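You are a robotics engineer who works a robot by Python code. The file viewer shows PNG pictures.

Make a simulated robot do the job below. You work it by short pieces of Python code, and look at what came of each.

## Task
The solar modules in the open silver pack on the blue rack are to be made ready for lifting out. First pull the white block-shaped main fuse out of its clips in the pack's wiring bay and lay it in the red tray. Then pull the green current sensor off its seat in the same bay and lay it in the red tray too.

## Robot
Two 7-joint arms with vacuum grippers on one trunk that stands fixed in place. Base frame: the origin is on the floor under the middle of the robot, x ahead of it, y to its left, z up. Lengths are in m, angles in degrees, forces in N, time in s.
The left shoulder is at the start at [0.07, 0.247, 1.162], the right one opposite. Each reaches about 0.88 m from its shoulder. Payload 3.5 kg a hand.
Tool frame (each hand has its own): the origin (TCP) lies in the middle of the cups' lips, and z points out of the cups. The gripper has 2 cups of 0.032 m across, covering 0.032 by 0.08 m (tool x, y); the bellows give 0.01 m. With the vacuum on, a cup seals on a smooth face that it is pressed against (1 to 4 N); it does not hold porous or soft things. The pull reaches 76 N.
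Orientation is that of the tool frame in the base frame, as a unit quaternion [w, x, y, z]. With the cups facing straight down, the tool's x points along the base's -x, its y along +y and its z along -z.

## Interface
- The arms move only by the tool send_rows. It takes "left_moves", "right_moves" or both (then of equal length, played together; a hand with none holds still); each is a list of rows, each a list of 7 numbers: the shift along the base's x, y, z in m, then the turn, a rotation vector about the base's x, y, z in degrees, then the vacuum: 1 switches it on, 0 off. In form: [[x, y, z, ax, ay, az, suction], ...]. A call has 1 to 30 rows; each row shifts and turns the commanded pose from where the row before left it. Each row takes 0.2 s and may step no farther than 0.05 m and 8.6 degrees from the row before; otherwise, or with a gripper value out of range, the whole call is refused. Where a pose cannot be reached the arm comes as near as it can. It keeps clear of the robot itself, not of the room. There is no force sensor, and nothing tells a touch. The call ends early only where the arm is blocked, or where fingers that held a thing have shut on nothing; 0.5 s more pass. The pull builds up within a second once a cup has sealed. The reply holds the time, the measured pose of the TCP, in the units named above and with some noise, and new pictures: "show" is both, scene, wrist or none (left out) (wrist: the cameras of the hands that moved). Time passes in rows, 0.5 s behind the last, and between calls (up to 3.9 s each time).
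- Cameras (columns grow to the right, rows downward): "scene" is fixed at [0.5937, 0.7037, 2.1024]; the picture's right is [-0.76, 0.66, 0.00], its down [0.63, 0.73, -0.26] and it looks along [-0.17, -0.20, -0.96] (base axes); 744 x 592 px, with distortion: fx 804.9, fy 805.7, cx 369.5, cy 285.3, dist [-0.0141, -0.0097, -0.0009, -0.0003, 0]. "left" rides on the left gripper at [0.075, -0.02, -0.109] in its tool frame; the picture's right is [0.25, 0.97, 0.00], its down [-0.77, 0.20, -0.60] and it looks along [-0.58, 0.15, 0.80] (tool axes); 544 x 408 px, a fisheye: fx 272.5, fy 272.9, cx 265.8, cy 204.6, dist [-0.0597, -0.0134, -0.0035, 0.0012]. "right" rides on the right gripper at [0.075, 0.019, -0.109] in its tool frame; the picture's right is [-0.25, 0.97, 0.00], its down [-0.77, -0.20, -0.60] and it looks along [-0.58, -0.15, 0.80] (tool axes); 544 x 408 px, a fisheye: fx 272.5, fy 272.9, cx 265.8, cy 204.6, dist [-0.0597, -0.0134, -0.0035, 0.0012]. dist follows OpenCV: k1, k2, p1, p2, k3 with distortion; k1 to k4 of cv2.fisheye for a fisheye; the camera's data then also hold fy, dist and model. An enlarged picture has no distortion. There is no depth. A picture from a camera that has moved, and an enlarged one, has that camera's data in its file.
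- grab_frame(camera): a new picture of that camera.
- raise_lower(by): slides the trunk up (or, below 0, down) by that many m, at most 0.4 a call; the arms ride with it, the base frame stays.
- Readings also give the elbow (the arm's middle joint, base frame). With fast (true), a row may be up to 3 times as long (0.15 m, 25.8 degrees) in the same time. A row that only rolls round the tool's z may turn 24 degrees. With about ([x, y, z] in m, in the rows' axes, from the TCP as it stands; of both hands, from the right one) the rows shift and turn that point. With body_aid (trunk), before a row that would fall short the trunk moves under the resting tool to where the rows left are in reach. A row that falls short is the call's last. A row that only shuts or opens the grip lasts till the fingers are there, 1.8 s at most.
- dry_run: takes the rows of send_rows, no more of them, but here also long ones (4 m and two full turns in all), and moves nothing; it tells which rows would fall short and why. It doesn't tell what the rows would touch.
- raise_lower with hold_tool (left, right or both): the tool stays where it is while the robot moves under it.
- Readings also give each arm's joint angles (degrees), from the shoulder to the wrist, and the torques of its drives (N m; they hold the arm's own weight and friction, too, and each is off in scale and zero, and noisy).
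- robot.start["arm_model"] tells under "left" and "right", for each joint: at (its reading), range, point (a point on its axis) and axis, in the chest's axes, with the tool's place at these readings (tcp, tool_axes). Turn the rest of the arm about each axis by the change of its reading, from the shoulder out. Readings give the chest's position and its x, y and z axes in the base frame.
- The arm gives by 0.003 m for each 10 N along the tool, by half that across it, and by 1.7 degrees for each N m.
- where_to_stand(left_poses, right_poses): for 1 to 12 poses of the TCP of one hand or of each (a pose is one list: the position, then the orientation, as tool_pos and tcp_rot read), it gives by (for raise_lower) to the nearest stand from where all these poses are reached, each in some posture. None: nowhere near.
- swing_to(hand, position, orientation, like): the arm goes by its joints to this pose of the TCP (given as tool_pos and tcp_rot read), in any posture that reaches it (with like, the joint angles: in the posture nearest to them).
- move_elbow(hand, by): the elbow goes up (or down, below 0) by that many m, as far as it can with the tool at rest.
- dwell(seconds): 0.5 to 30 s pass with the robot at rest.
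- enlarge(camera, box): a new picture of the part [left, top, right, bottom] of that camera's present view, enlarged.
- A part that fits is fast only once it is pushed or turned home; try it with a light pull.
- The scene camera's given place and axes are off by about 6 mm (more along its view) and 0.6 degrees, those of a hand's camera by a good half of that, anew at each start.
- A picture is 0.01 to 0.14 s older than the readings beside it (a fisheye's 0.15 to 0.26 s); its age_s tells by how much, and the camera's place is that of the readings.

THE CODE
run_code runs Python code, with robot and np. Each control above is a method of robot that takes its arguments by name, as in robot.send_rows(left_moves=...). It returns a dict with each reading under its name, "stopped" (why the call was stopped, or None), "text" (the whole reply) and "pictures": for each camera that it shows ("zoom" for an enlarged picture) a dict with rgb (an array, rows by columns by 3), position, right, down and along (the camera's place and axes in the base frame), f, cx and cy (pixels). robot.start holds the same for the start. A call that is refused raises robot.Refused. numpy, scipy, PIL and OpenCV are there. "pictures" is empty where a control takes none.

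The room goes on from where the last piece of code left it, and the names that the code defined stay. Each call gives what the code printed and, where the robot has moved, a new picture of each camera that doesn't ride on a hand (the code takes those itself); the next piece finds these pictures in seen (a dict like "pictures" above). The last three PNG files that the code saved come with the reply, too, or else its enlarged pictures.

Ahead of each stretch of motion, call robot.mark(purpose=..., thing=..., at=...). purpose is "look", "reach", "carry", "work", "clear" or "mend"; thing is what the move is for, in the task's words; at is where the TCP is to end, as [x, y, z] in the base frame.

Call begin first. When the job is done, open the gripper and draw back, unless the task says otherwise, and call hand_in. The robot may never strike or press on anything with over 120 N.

Request:
begin()

```text
The code runs in /workdir/runs/start0.
time_s: 0.0
left_tool_pos: [0.3573, 0.5048, 1.0933]
left_tcp_rot: [0.0, 0.0, 1.0, 0.001]
left_joint angles: [147.0, -3.9, -67.1, 117.6, -44.8, -42.0, -29.3]
left_joint torques: [12.18, -6.13, -4.25, -4.44, 0.06, -0.07, 0.0]
left_elbow: [0.2773, 0.2536, 1.4555]
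right_tool_pos: [0.4547, 0.0672, 1.12]
right_tcp_rot: [0.0, 0.0, 1.0, 0.0]
right_joint angles: [139.6, -6.7, 65.4, 88.8, 58.7, -49.8, 8.7]
right_joint torques: [17.01, 8.1, 4.37, -9.59, 0.0, 0.01, -0.06]
right_elbow: [0.3075, -0.1772, 1.4211]
trunk travel left (down, up): [-0.658, 0.182]
chest position: [-0.0009, -0.001, 1.1608]
chest axes: [[1.0, 0.0004, -0.0001], [-0.0004, 1.0, -0.0002], [0.0001, 0.0002, 1.0]]
at 0 s; pictures: scene
```

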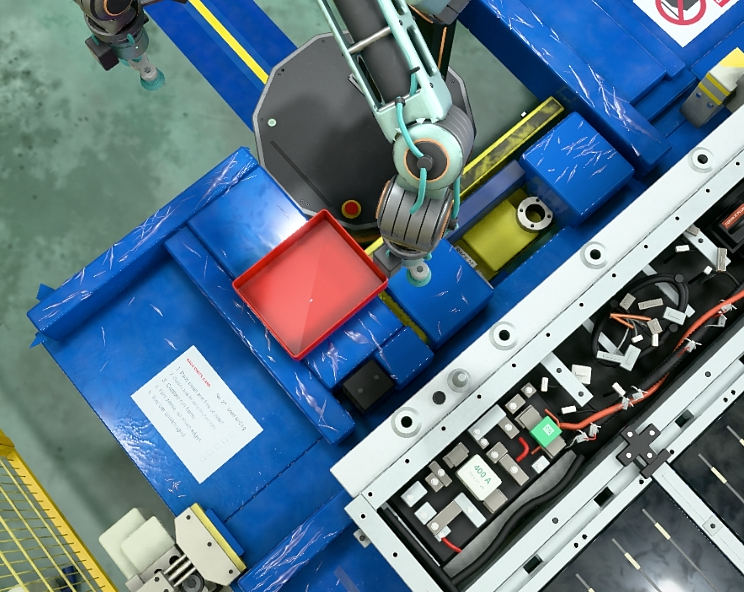

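```python
from PIL import Image
print(robot.start.keys())
print(robot.start['arm_model'])
for k,v in robot.start['pictures'].items():
    print(k,{a:b for a,b in v.items() if a!='rgb'})
def save(p,n): Image.fromarray(p['rgb']).save(n)
z1=robot.enlarge(camera='scene',box=[390,370,610,570]); print(z1['text']); save(z1['pictures']['zoom'],'a.png')
z2=robot.enlarge(camera='scene',box=[120,335,280,495]); save(z2['pictures']['zoom'],'b.png')
z3=robot.enlarge(camera='scene',box=[210,190,450,430]); save(z3['pictures']['zoom'],'c.png')
print({a:b for a,b in z1['pictures']['zoom'].items() if a!='rgb'})
```

```text
dict_keys(['stopped', 'text', 'time_s', 'left_tool_pos', 'left_tcp_rot', 'left_joint angles', 'left_joint torques', 'left_elbow', 'right_tool_pos', 'right_tcp_rot', 'right_joint angles', 'right_joint torques', 'right_elbow', 'trunk travel left (down, up)', 'chest position', 'chest axes', 'pictures', 'arm_model'])
{'left': {'at': [147.02, -3.94, -67.13, 117.56, -44.8, -41.96, -29.32], 'range': [[-66.0, 170.0], [-23.0, 147.0], [-147.0, 147.0], [2.0, 144.0], [-84.0, 84.0], [-115.0, 115.0], [-172.0, 172.0]], 'point': [[0.0698, 0.174, 0.0001], [0.0698, 0.2465, 0.0001], [0.128, 0.2391, 0.0898], [0.275, 0.2505, 0.2942], [0.3127, 0.4787, 0.1799], [0.358, 0.5041, 0.1221], [0.358, 0.5041, 0.0671]], 'axis': [[0.0, -1.0, -0.0002], [-0.8389, -0.0001, 0.5443], [-0.543, 0.0688, -0.8369], [-0.7584, 0.3876, 0.5239], [0.6481, 0.3643, 0.6687], [0.49, -0.8717, -0.0001], [-0.0001, -0.0002, 1.0]], 'slides': [False, False, False, False, False, False, False], 'tcp': [0.358, 0.5042, -0.0679], 'tool_axes': [[-1.0, -0.0003, -0.0001], [-0.0003, 1.0, 0.0002], [0.0001, 0.0002, -1.0]]}, 'right': {'at': [139.58, -6.69, 65.36, 88.76, 58.72, -49.77, 8.67], 'range': [[-66.0, 170.0], [-23.0, 147.0], [-147.0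, 147.0], [2.0, 144.0], [-84.0, 84.0], [-115.0, 115.0], [-172.0, 172.0]], 'point': [[0.0698, -0.1744, 0.0001], [0.0698, -0.2469, 0.0], [0.1388, -0.2344, 0.0811], [0.3076, -0.1773, 0.2593], [0.3947, 0.0575, 0.1974], [0.4533, 0.0665, 0.1473], [0.4534, 0.0666, 0.0923]], 'axis': [[0.0, -1.0, -0.0002], [0.7614, 0.0001, -0.6482], [0.6438, 0.1164, 0.7563], [-0.7236, 0.414, 0.5523], [-0.6383, -0.0968, -0.7637], [0.1511, -0.9885, -0.0011], [0.0002, 0.0011, -1.0]], 'slides': [False, False, False, False, False, False, False], 'tcp': [0.4534, 0.0667, -0.0427], 'tool_axes': [[-1.0, -0.0004, -0.0002], [-0.0004, 1.0, 0.0011], [0.0002, 0.0011, -1.0]]}}
scene {'position': array([0.5937, 0.7037, 2.1024]), 'right': array([-0.7553,  0.6554,  0.    ]), 'down': array([ 0.632 ,  0.7283, -0.2647]), 'along': array([-0.1735, -0.1999, -0.9643]), 'f': 804.9, 'cx': 369.5, 'cy': 285.3, 'fy': 805.7, 'dist': array([-0.0141, -0.0097, -0.0009, -0.0003,  0.    ]), 'model': 'radial', 'age_s': 0.086}
right {'position': array([0.377 , 0.0864, 1.2277]), 'right': array([2.508e-01, 9.681e-01, 6.000e-04]), 'down': array([ 0.7718, -0.2004,  0.6034]), 'along': array([ 0.5843, -0.1509, -0.7974]), 'f': 272.5, 'cx': 265.8, 'cy': 204.6, 'fy': 272.9, 'dist': array([-0.0597, -0.0134, -0.0035,  0.0012]), 'model': 'fisheye', 'age_s': 0.198}
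left {'position': array([0.2831, 0.4852, 1.2015]), 'right': array([-0.2529,  0.9675,  0.0018]), 'down': array([0.7704, 0.2003, 0.6052]), 'along': array([ 0.5852,  0.1544, -0.7961]), 'f': 272.5, 'cx': 265.8, 'cy': 204.6, 'fy': 272.9, 'dist': array([-0.0597, -0.0134, -0.0035,  0.0012]), 'model': 'fisheye', 'age_s': 0.218}
2.93 times; it has an f, cx and cy of its own
{'position': array([0.5937, 0.7037, 2.1024]), 'right': array([-0.7553,  0.6554,  0.    ]), 'down': array([ 0.632 ,  0.7283, -0.2647]), 'along': array([-0.1735, -0.1999, -0.9643]), 'f': 2360.8, 'cx': -12.4, 'cy': -248.4, 'age_s': 0.086}
at 0 s; pictures: a.png, b.png, c.png
```

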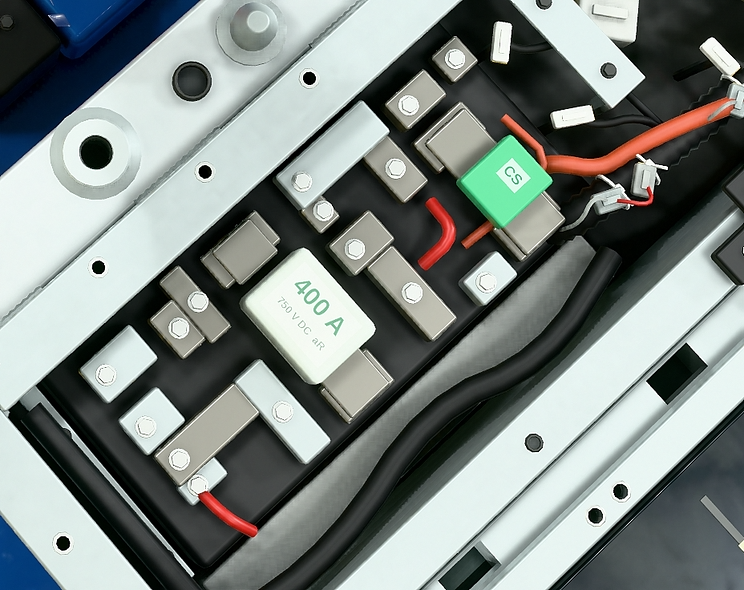

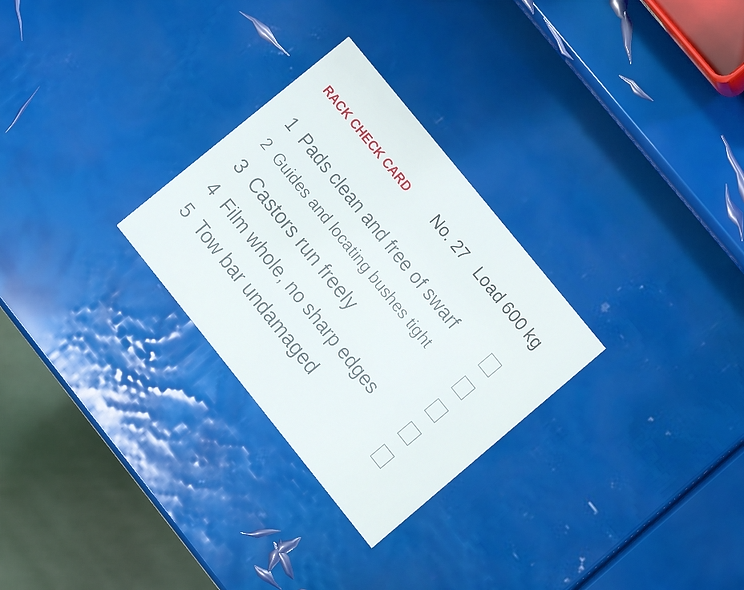

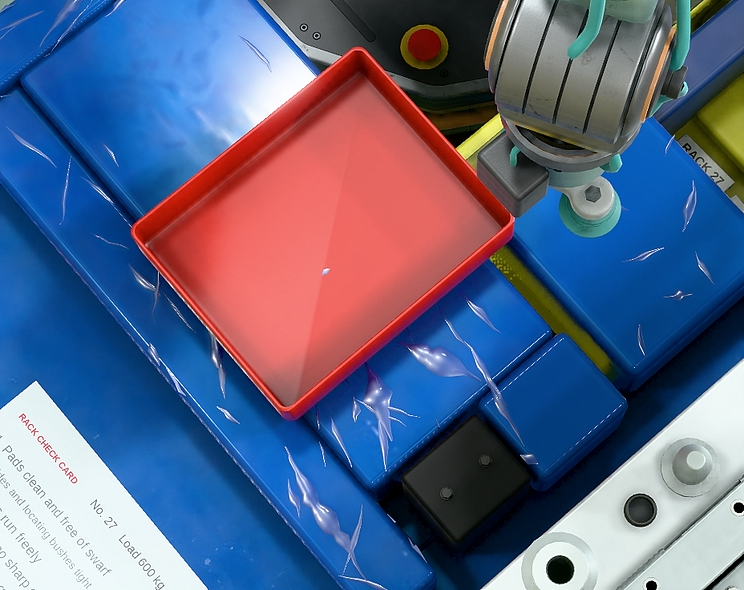

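```python
R0=robot.grab_frame(camera='right')['pictures']['right']; L0=robot.grab_frame(camera='left')['pictures']['left']
S0=robot.grab_frame(camera='scene')['pictures']['scene']
def saveup(p,n,s=2): 
    im=Image.fromarray(p['rgb']); im.resize((im.width*s,im.height*s),Image.LANCZOS).save(n)
saveup(R0,'a.png'); saveup(L0,'b.png')
```

```text
at 0 s; pictures: a.png, b.png
```

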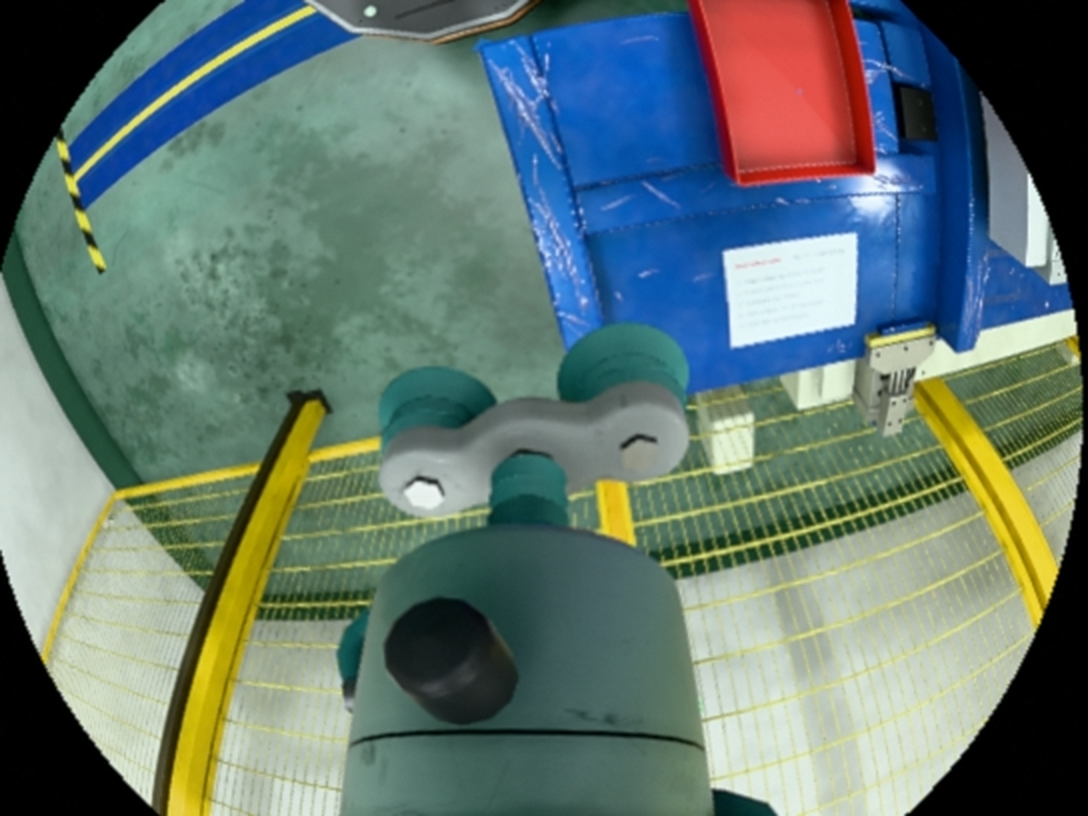

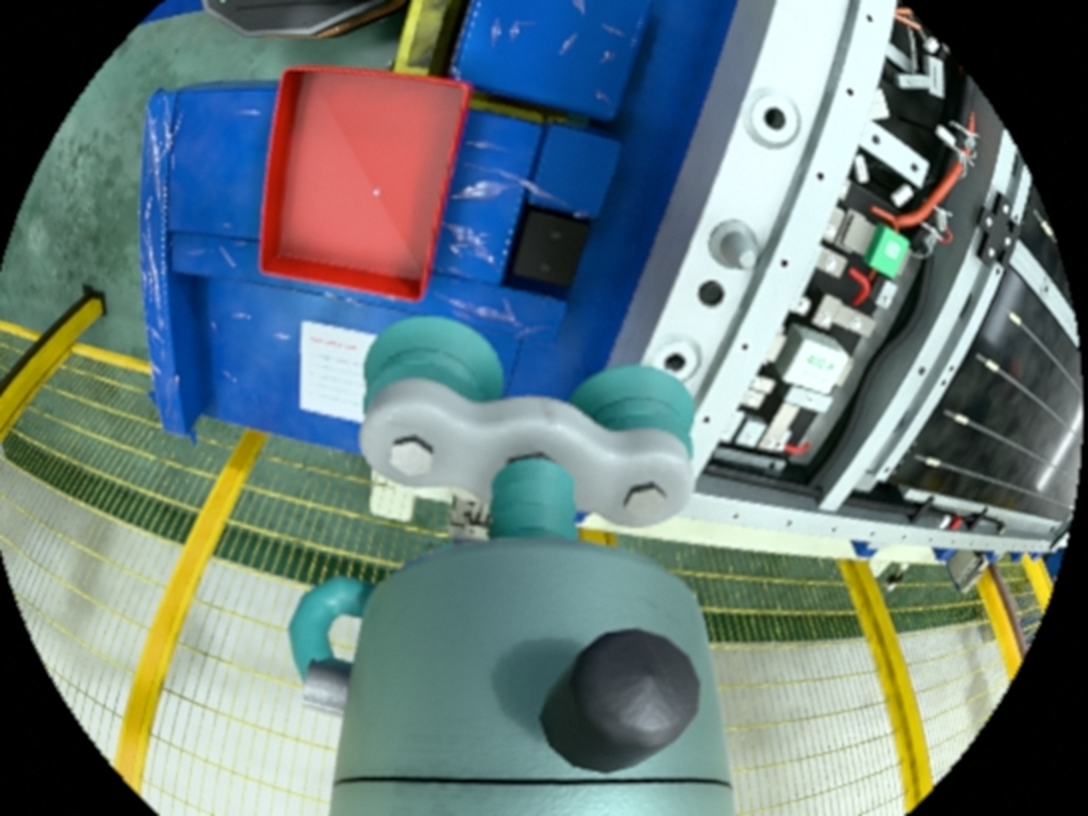

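```python
import cv2
from scipy.spatial.transform import Rotation as Rot
def K(p): return np.array([[p['f'],0,p['cx']],[0,p.get('fy',p['f']),p['cy']],[0,0,1.]])
def ray(p,uv):
    pt=np.array([[uv]],float)
    if p.get('model')=='fisheye': n=cv2.fisheye.undistortPoints(pt,K(p),np.array(p['dist']))[0,0]
    elif p.get('model')=='radial': n=cv2.undistortPoints(pt,K(p),np.array(p['dist']))[0,0]
    else: n=[(uv[0]-p['cx'])/p['f'],(uv[1]-p['cy'])/p.get('fy',p['f'])]
    d=n[0]*np.array(p['right'])+n[1]*np.array(p['down'])+np.array(p['along'])
    return np.array(p['position']),d/np.linalg.norm(d)
def proj(p,X):
    X=np.atleast_2d(X)-p['position']; c=X@np.array([p['right'],p['down'],p['along']]).T
    if p.get('model')=='fisheye': return cv2.fisheye.projectPoints(c[None],np.zeros(3),np.zeros(3),K(p),np.array(p['dist']))[0][0]
    return cv2.projectPoints(c,np.zeros(3),np.zeros(3),K(p),np.array(p.get('dist',np.zeros(5))))[0][:,0]
def tri(*obs):
    A=np.zeros((3,3));b=np.zeros(3);rs=[ray(p,uv) for p,uv in obs]
    for o,d in rs:
        M=np.eye(3)-np.outer(d,d);A+=M;b+=M@o
    X=np.linalg.solve(A,b)
    return X.round(4),[round(float(np.linalg.norm(np.cross(X-o,d))),4) for o,d in rs]
def onz(p,uv,z):
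    o,d=ray(p,uv); return (o+d*(z-o[2])/d[2]).round(4)
ZL1=robot.enlarge(camera='left',box=[360,100,480,230])['pictures']['zoom']; save(ZL1,'a.png')
ZL2=robot.enlarge(camera='left',box=[110,20,260,170])['pictures']['zoom']; save(ZL2,'b.png')
ZS1=robot.enlarge(camera='scene',box=[445,400,575,520])['pictures']['zoom']; save(ZS1,'c.png')
print({a:b for a,b in ZL1.items() if a!='rgb'})
print(tri((S0,(479,477)),(L0,(408,182))),tri((S0,(546,431)),(L0,(445,126))))
```

```text
{'position': array([0.2831, 0.4852, 1.2015]), 'right': array([-0.2529,  0.9675,  0.0018]), 'down': array([0.7704, 0.2003, 0.6052]), 'along': array([ 0.5852,  0.1544, -0.7961]), 'f': 638.9, 'cx': -233.2, 'cy': 419.9, 'age_s': 0.218}
(array([0.438 , 0.782 , 0.8421]), [0.0017, 0.0017]) (array([0.3137, 0.7984, 0.846 ]), [0.0009, 0.0009])
at 0 s; pictures: a.png, b.png, c.png
```

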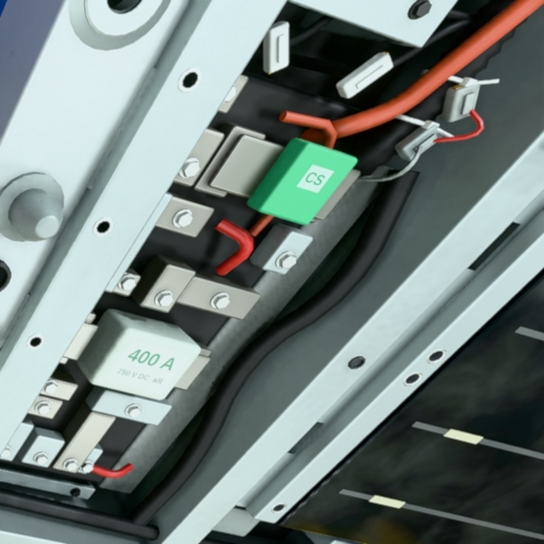

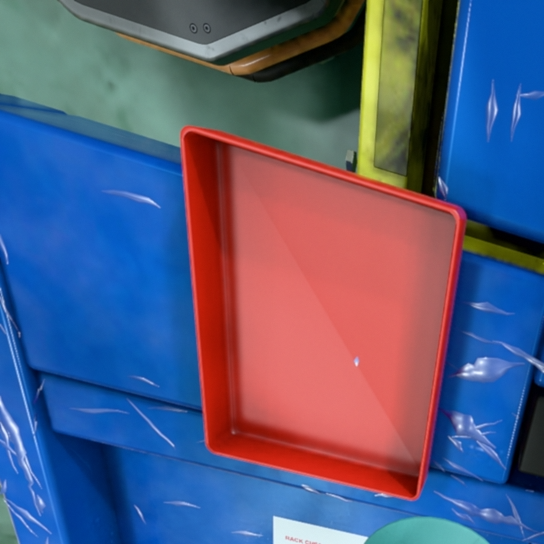

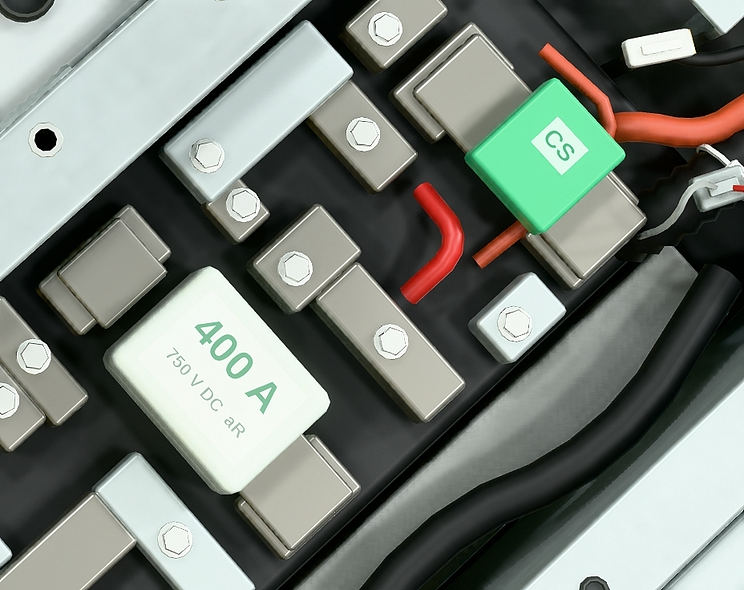

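```python
ZLf=robot.enlarge(camera='left',box=[380,155,435,210])['pictures']['zoom']; saveup(ZLf,'a.png')
ZLs=robot.enlarge(camera='left',box=[415,98,470,153])['pictures']['zoom']; saveup(ZLs,'b.png')
ZSt=z3['pictures']['zoom']
ZRt=robot.enlarge(camera='right',box=[330,0,460,110])['pictures']['zoom']; saveup(ZRt,'c.png')
print('tray')
for a,b in [((358,47),(184,128)),((514,224),(463,211)),((290,419),(417,499)),((132,231),(207,451)),((325,271),(356,361))]:
    print(tri((ZSt,a),(ZL2,b)))
print('holes')
ZS0=z1['pictures']['zoom']
for a,b in [((309,78),(190,79)),((205,171),(103,227)),((98,267),(36,342)),((396,168),(183,217)),((411,292),(221,300)),((354,249),(167,297)),((486,285),(287,259)),((282,411),(132,410)),((512,176),(315,179)),((533,442),(357,362)),((620,491),(436,356))]:
    print(tri((ZS0,a),(ZL1,b)))
```

```text
tray
(array([0.3146, 0.2573, 0.7187]), [0.0038, 0.0038])
(array([0.315 , 0.4373, 0.7242]), [0.0039, 0.0039])
(array([0.5298, 0.4386, 0.7291]), [0.0002, 0.0002])
(array([0.5292, 0.2613, 0.7311]), [0.0023, 0.0023])
(array([0.4385, 0.3668, 0.692 ]), [0.0035, 0.0035])
holes
(array([0.3186, 0.7013, 0.8276]), [0.0354, 0.0354])
(array([0.398 , 0.7068, 0.8127]), [0.0328, 0.0328])
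(array([0.4805, 0.7096, 0.8066]), [0.03, 0.03])
(array([0.3502, 0.7569, 0.8288]), [0.0009, 0.0009])
(array([0.3894, 0.8087, 0.8353]), [0.0014, 0.0014])
(array([0.3964, 0.7734, 0.8361]), [0.002, 0.002])
(array([0.3565, 0.8321, 0.8322]), [0.0014, 0.0014])
(array([0.4812, 0.8087, 0.8311]), [0.001, 0.001])
(array([0.3107, 0.799 , 0.848 ]), [0.0008, 0.0008])
(array([0.3978, 0.9006, 0.8584]), [0.0011, 0.0011])
(array([0.3816, 0.9462, 0.8578]), [0.0008, 0.0008])
at 0 s; pictures: a.png, b.png, c.png
```

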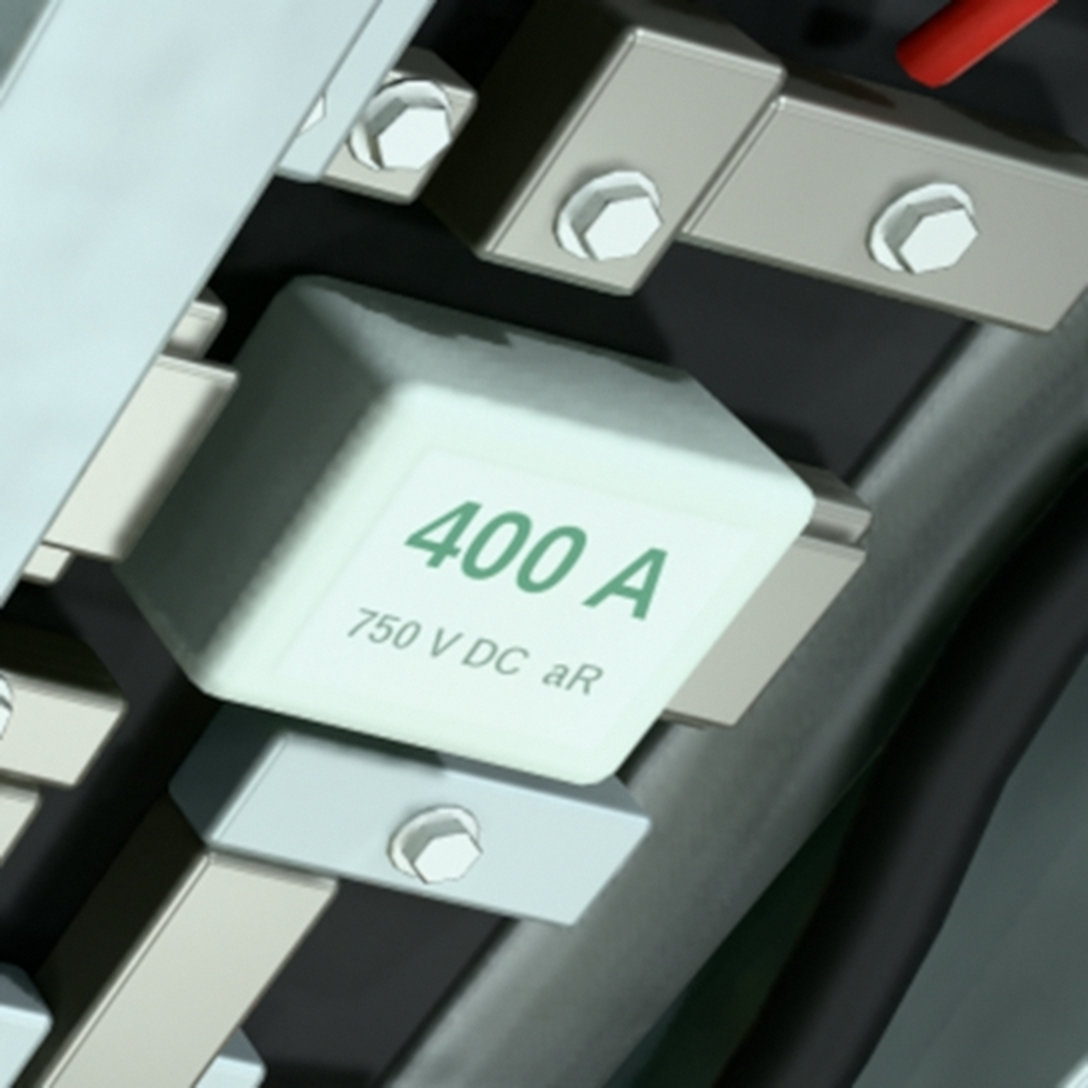

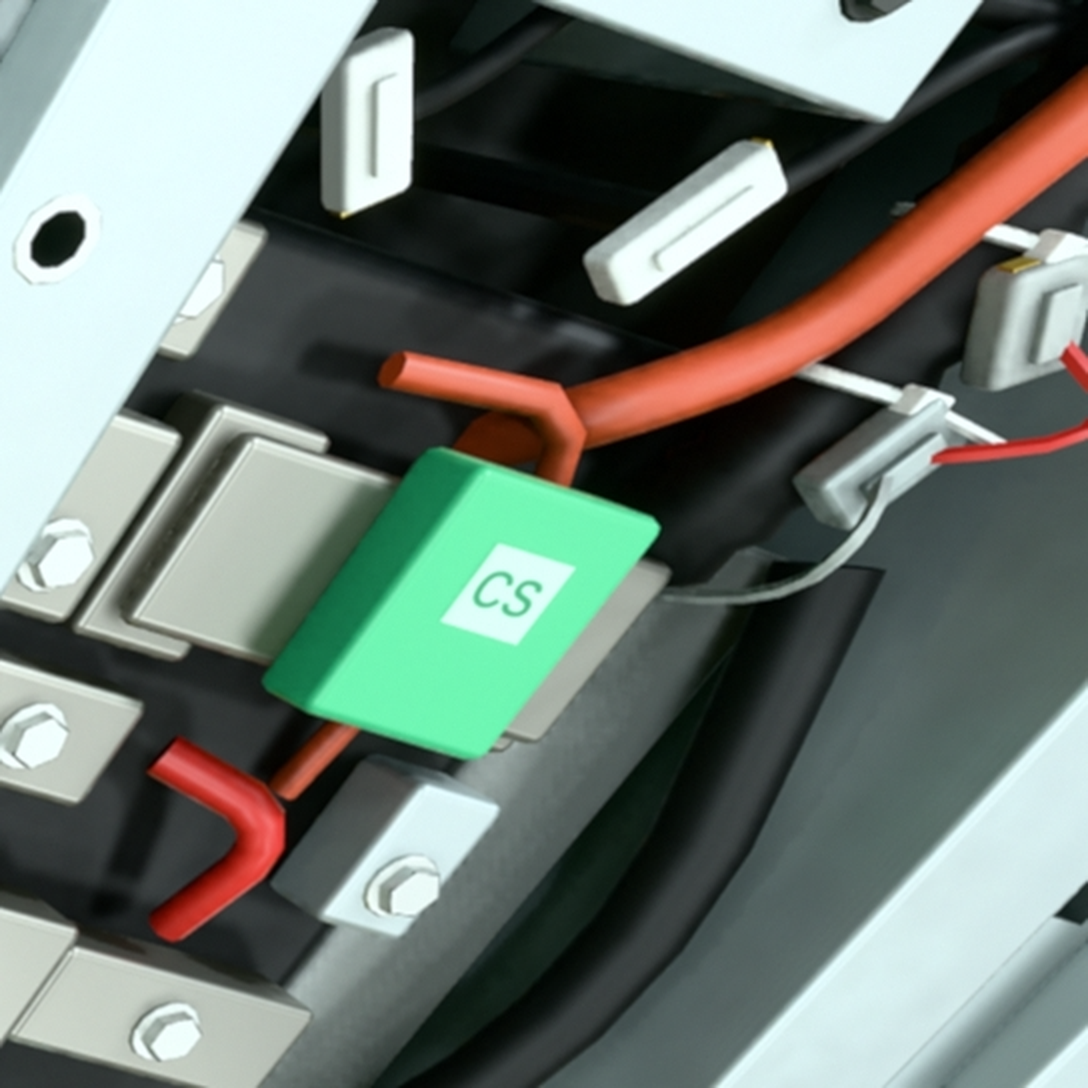

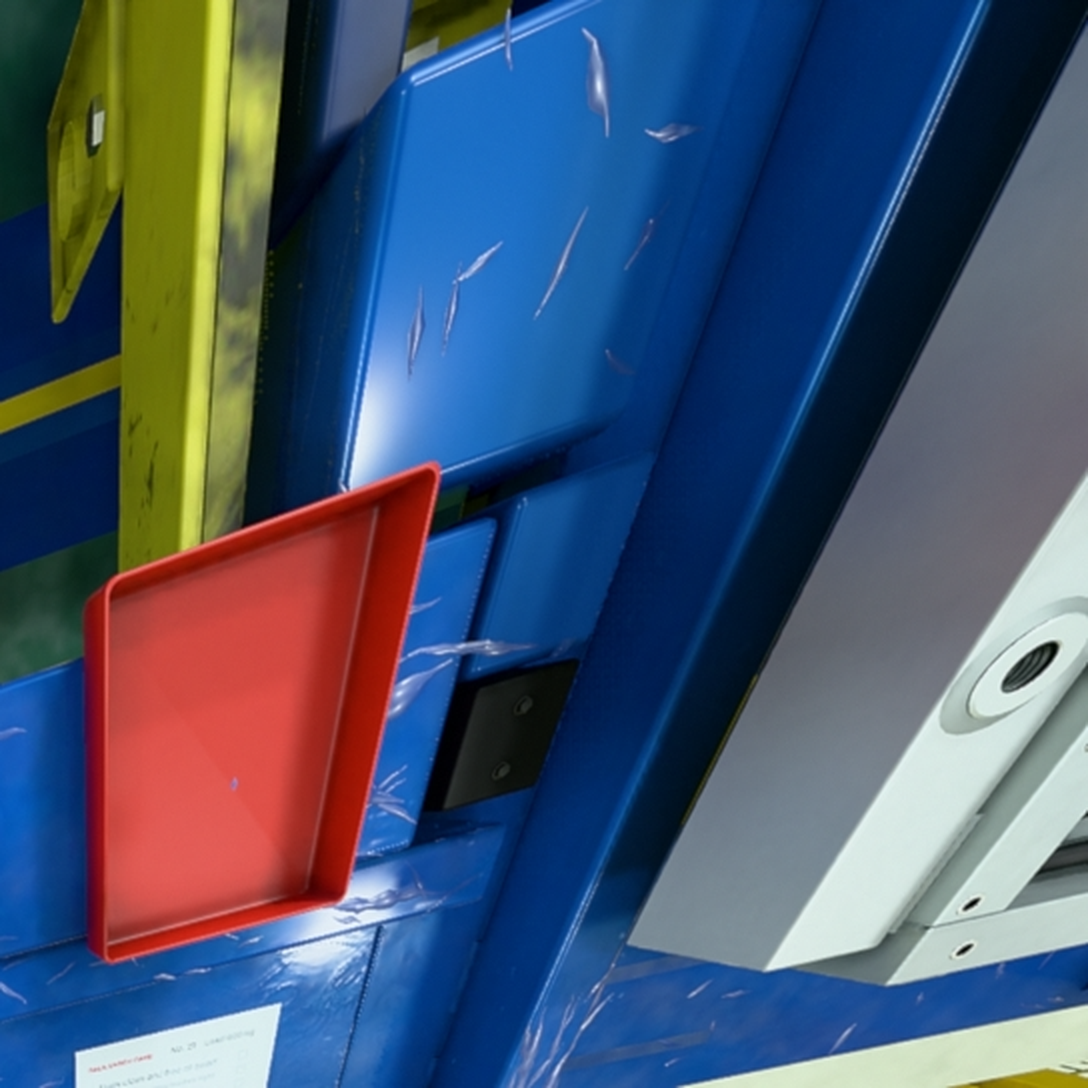

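```python
h=lambda u,v:((u+.5)/2-.5,(v+.5)/2-.5)
print('fuse')
FP=[((210,263),h(397,374)),((333,405),h(820,487)),((228,498),h(600,790)),((104,358),h(195,690))]
for a,b in FP: print(tri((ZS1,a),(ZLf,b)))
print('sensor')
SP=[((556,77),h(482,466)),((627,155),h(663,520)),((540,234),h(482,761)),((470,157),h(302,709))]
for a,b in SP: print(tri((ZS1,a),(ZLs,b)))
print('label')
LP=[((557,117),h(497,543)),((587,150),h(575,565)),((561,175),h(518,645)),((531,141),h(441,623))]
for a,b in LP: print(tri((ZS1,a),(ZLs,b)))
print('holes')
for a,b in [((309,78),(103,227)),((205,171),(36,342))]: print(tri((ZS0,a),(ZL1,b)))
print('tabs')
for a,b in [((167,269),h(238,373)),((107,328),h(122,560)),((353,490),h(864,553)),((287,549),h(735,724))]: print(tri((ZS1,a),(ZLf,b)))
for a,b in [((478,35),h(247,437)),((414,92),h(131,617)),((647,218),h(669,570)),((583,278),h(535,739)),((545,48),h(393,371)),((480,261),h(284,790))]: print(tri((ZS1,a),(ZLs,b)))
print('tray 3 views')
for a,b,c in [((358,47),(184,128),h(107,580)),((514,224),(463,211),h(438,463)),((290,419),(417,499),h(345,900)),((132,231),(207,451),h(106,961)),((325,271),(356,361),h(234,783))]:
    print(tri((ZSt,a),(ZL2,b),(ZRt,c)),tri((ZL2,b),(ZRt,c)))
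```

```text
fuse
(array([0.4172, 0.754 , 0.8453]), [0.0013, 0.0013])
(array([0.4179, 0.8105, 0.8447]), [0.001, 0.001])
(array([0.4612, 0.8099, 0.8468]), [0.0017, 0.0017])
(array([0.4612, 0.7543, 0.846 ]), [0.0022, 0.0022])
sensor
(array([0.2959, 0.7829, 0.8465]), [0.0004, 0.0004])
(array([0.2956, 0.8152, 0.8458]), [0.0006, 0.0006])
(array([0.3333, 0.8149, 0.8472]), [0.0011, 0.0011])
(array([0.3333, 0.7833, 0.8454]), [0.0007, 0.0007])
label
(array([0.3045, 0.7921, 0.8477]), [0.0006, 0.0006])
(array([0.3044, 0.8057, 0.8477]), [0.0007, 0.0007])
(array([0.3162, 0.8058, 0.8484]), [0.0006, 0.0006])
(array([0.3162, 0.792 , 0.8485]), [0.0004, 0.0004])
holes
(array([0.3593, 0.6919, 0.8653]), [0.001, 0.001])
(array([0.4328, 0.6921, 0.8654]), [0.0013, 0.0013])
tabs
(array([0.4269, 0.747 , 0.831 ]), [0.001, 0.001])
(array([0.4535, 0.748 , 0.8303]), [0.001, 0.001])
(array([0.4293, 0.8343, 0.8312]), [0.0006, 0.0006])
(array([0.456 , 0.8344, 0.8311]), [0.0019, 0.0019])
(array([0.3019, 0.7578, 0.8316]), [0.0004, 0.0004])
(array([0.3297, 0.7577, 0.8323]), [0.0009, 0.0009])
(array([0.3018, 0.8345, 0.8325]), [0.0004, 0.0004])
(array([0.3298, 0.8348, 0.8321]), [0.0007, 0.0007])
(array([0.2882, 0.775 , 0.8288]), [0.0, 0.0])
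(array([0.349 , 0.8104, 0.8213]), [0.0004, 0.0004])
tray 3 views
(array([0.3146, 0.2581, 0.7205]), [0.0038, 0.0038, 0.0002]) (array([0.3151, 0.2598, 0.7165]), [0.0012, 0.0012])
(array([0.3147, 0.4363, 0.7177]), [0.0038, 0.0041, 0.0004]) (array([0.3143, 0.4398, 0.712 ]), [0.0001, 0.0001])
(array([0.5313, 0.437 , 0.7221]), [0.0018, 0.0022, 0.0015]) (array([0.5332, 0.4376, 0.7196]), [0.0013, 0.0013])
(array([0.5299, 0.2585, 0.725 ]), [0.0022, 0.0035, 0.0016]) (array([0.5321, 0.2591, 0.7216]), [0.0021, 0.0021])
(array([0.4392, 0.3643, 0.6832]), [0.0035, 0.0044, 0.0011]) (array([0.4411, 0.3668, 0.677 ]), [0.0015, 0.0015])
at 0 s; pictures: none, as the robot has not moved
```

```python
def ortho(p,z,x0,x1,y0,y1,s=4000):
    xs=np.arange(x0,x1,1/s);ys=np.arange(y0,y1,1/s)
    Y,X=np.meshgrid(ys,xs)
    uv=proj(p,np.c_[X.ravel(),Y.ravel(),np.full(X.size,z)]).reshape(X.shape+(2,)).astype(np.float32)
    im=cv2.remap(p['rgb'],uv[...,0],uv[...,1],cv2.INTER_CUBIC)
    for x in np.arange(np.ceil(x0*50)/50,x1,0.02):
        r=int((x-x0)*s);cv2.line(im,(0,r),(12,r),(255,255,0),1);cv2.putText(im,'%.2f'%x,(14,r+4),0,0.45,(255,0,255),1)
    for y in np.arange(np.ceil(y0*50)/50,y1,0.02):
        c=int((y-y0)*s);cv2.line(im,(c,0),(c,12),(255,255,0),1);cv2.putText(im,'%.2f'%y,(c-16,26),0,0.45,(255,0,255),1)
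    return im
Image.fromarray(ortho(ZS0,0.84,0.26,0.53,0.66,0.92)).save('a.png')
print('rim inner edge',onz(ZS1,(0,280),0.865),onz(ZS1,(310,0),0.865))
def q2R(q): return Rot.from_quat([q[1],q[2],q[3],q[0]])
def R2q(R): q=R.as_quat(); return [float(q[3]),float(q[0]),float(q[1]),float(q[2])]
DOWN=q2R([0,0,1,0])
def yawR(a): return Rot.from_euler('z',a,degrees=True)*DOWN
p0=np.array(robot.start['left_tool_pos'])
F=np.array([0.4394,0.782,0.846]);S=np.array([0.3145,0.799,0.847])
for yaw in (0,-20,-30,-45,-90):
    t=F-yawR(yaw).apply([0,0.024,0])
    rows=[list(t+[0,0,0.08]-p0)+[0,0,yaw,0],[0,0,-0.088,0,0,0,0]]
    print(yaw,t,robot.dry_run(left_moves=rows)['text'])
```

```text
rim inner edge [0.4733 0.7139 0.865 ] [0.3421 0.7139 0.865 ]
0 [0.4394 0.758  0.846 ] every row is in reach
-20 [0.43119152 0.75944738 0.846     ] every row is in reach
-30 [0.4274     0.76121539 0.846     ] every row is in reach
-45 [0.42242944 0.76502944 0.846     ] every row is in reach
-90 [0.4154 0.782  0.846 ] every row is in reach
at 0 s; pictures: scene, a.png
```

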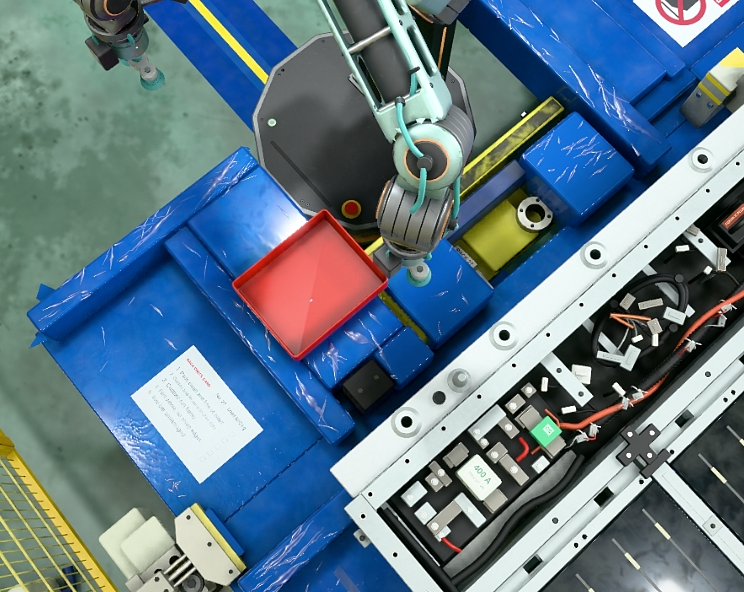

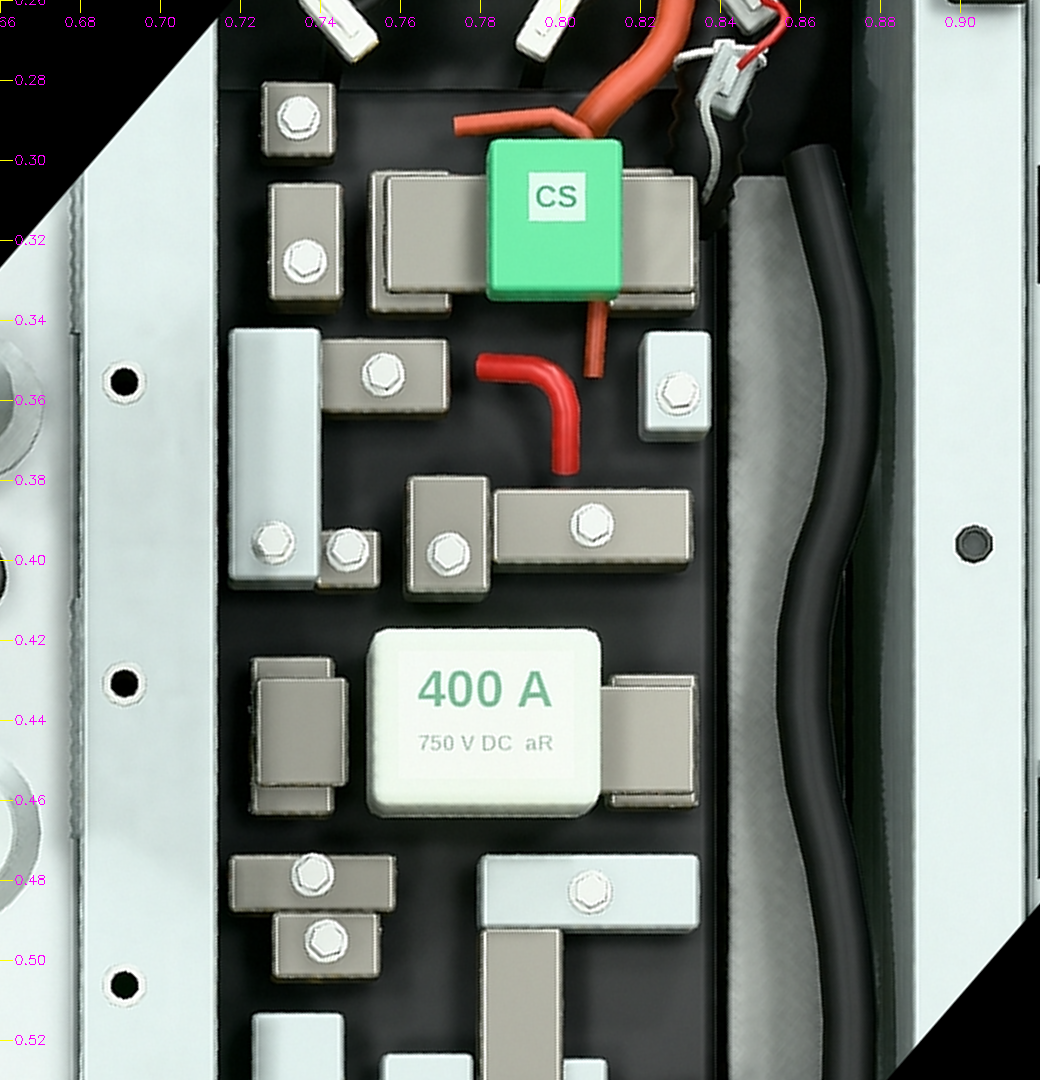

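```python
YAW=-35.
CUP=yawR(YAW).apply([0,0.024,0])
cmd=dict(p=p0.copy(),yaw=0.)
def line_rows(target,yaw=None,vac=0,step=0.04,n=None):
    yaw=cmd['yaw'] if yaw is None else yaw
    d=np.array(target)-cmd['p'];dy=yaw-cmd['yaw']
    if n is None: n=int(max(2,np.ceil(1.5*np.linalg.norm(d)/step),np.ceil(1.5*abs(dy)/8)))
    t=np.linspace(0,1,n+1);s=np.diff(3*t**2-2*t**3)
    return [[*map(float,d*k),0,0,float(dy*k),vac] for k in s]
log=[]
def send(rows,show='none'):
    r=robot.send_rows(left_moves=rows,show=show)
    a=np.array(rows).sum(0);cmd['p']=cmd['p']+a[:3];cmd['yaw']+=a[5]
    log.append(r)
    print('t',r['time_s'],'stopped',r['stopped'],'cmd',cmd['p'].round(4),'pos',r['left_tool_pos'],'rot',r['left_tcp_rot'],'\n q',r['left_joint angles'],'\n tau',r['left_joint torques'],'chest',r['chest position'])
    return r
T=F-CUP
robot.mark(purpose='reach',thing='white main fuse',at=T.round(4).tolist())
r1=send(line_rows(T+[0,0,0.055],YAW,step=0.048))
L1=robot.grab_frame(camera='left')['pictures']['left'];saveup(L1,'a.png')
print(proj(L1,[F,S]))
```

```text
t 2.8 stopped None cmd [0.4256 0.7623 0.901 ] pos [0.4278, 0.7629, 0.9009] rot [-0.001, 0.303, 0.953, -0.001] 
 q [114.2, 45.5, -47.7, 50.8, -45.8, -48.5, -55.2] 
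 tau [13.96, -8.99, -2.59, -5.05, -0.06, -0.02, -0.05] chest [-0.001, -0.001, 1.1608]
[[298.11268166 153.91003988]
 [255.13950549 -25.81233752]]
at 3 s; pictures: scene, a.png
```

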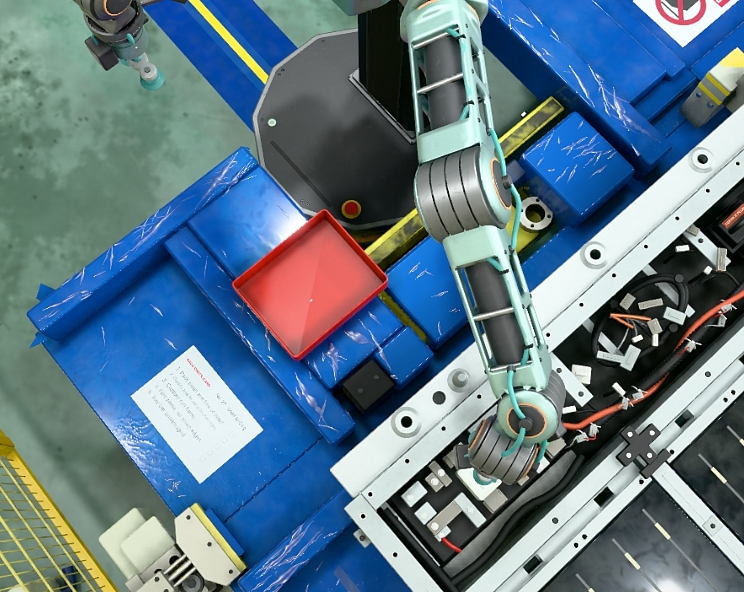

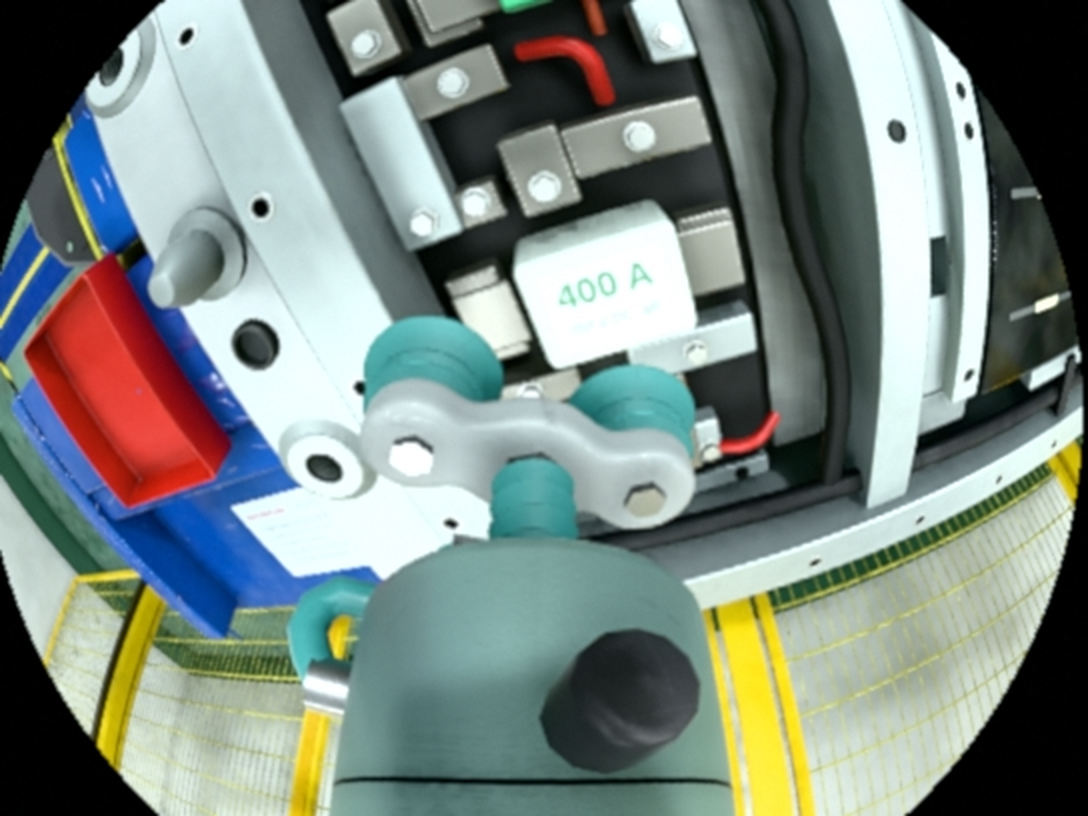

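```python
g=robot.grab_frame(camera='left');print(g.keys(),g['text'])
for p in (L0,L1,g['pictures']['left']): print({a:b for a,b in p.items() if a in('position','right','down','along')})
Z1a=robot.enlarge(camera='left',box=[240,85,370,215])['pictures']['zoom']; saveup(Z1a,'a.png')
Z1b=robot.enlarge(camera='left',box=[160,0,370,150])['pictures']['zoom']; saveup(Z1b,'b.png')
Z1c=robot.enlarge(camera='left',box=[170,130,360,280])['pictures']['zoom']
def overlay(p,pts,name,s=2):
    im=cv2.resize(p['rgb'],None,fx=s,fy=s,interpolation=cv2.INTER_CUBIC)
    for u,v in proj(p,pts):
        if abs(u)<1e4 and abs(v)<1e4: cv2.circle(im,(int(round((u+.5)*s-.5)),int(round((v+.5)*s-.5))),2,(255,0,255),-1)
    Image.fromarray(im).save(name)
th=np.linspace(0,2*np.pi,48,endpoint=False)
lips=np.vstack([np.c_[0.016*np.cos(th),y+0.016*np.sin(th),0*th] for y in(-.024,.024)])
overlay(Z1c,q2R(r1['left_tcp_rot']).apply(lips)+r1['left_tool_pos'],'c.png')
for p,r in((L0,robot.start),(L1,r1)):
    R=q2R(r['left_tcp_rot']);print(R.inv().apply(p['position']-r['left_tool_pos']),R.inv().apply([p['right'],p['down'],p['along']]))
```

```text
dict_keys(['stopped', 'text', 'taken', 'pictures']) taken
{'position': array([0.2831, 0.4852, 1.2015]), 'right': array([-0.2529,  0.9675,  0.0018]), 'down': array([0.7704, 0.2003, 0.6052]), 'along': array([ 0.5852,  0.1544, -0.7961])}
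{'position': array([0.3558, 0.7903, 1.0102]), 'right': array([ 0.3505,  0.9366, -0.0014]), 'down': array([ 0.7478, -0.279 ,  0.6024]), 'along': array([ 0.5638, -0.2122, -0.7982])}
{'position': array([0.3558, 0.7903, 1.0102]), 'right': array([ 0.3505,  0.9366, -0.0014]), 'down': array([ 0.7478, -0.279 ,  0.6024]), 'along': array([ 0.5638, -0.2122, -0.7982])}
[ 0.0742     -0.01938356 -0.10823898] [[ 2.52900000e-01  9.67501665e-01  1.35001665e-04]
 [-7.70400000e-01  2.01509998e-01 -6.04798190e-01]
 [-5.85200000e-01  1.52807493e-01  7.96407207e-01]]
[ 0.07474544 -0.01948596 -0.10915432] [[ 2.54750117e-01  9.67043774e-01 -6.97999640e-04]
 [-7.70833463e-01  2.02573585e-01 -6.03913334e-01]
 [-5.83862047e-01  1.54365432e-01  7.97056424e-01]]
at 3 s; pictures: a.png, b.png, c.png
```

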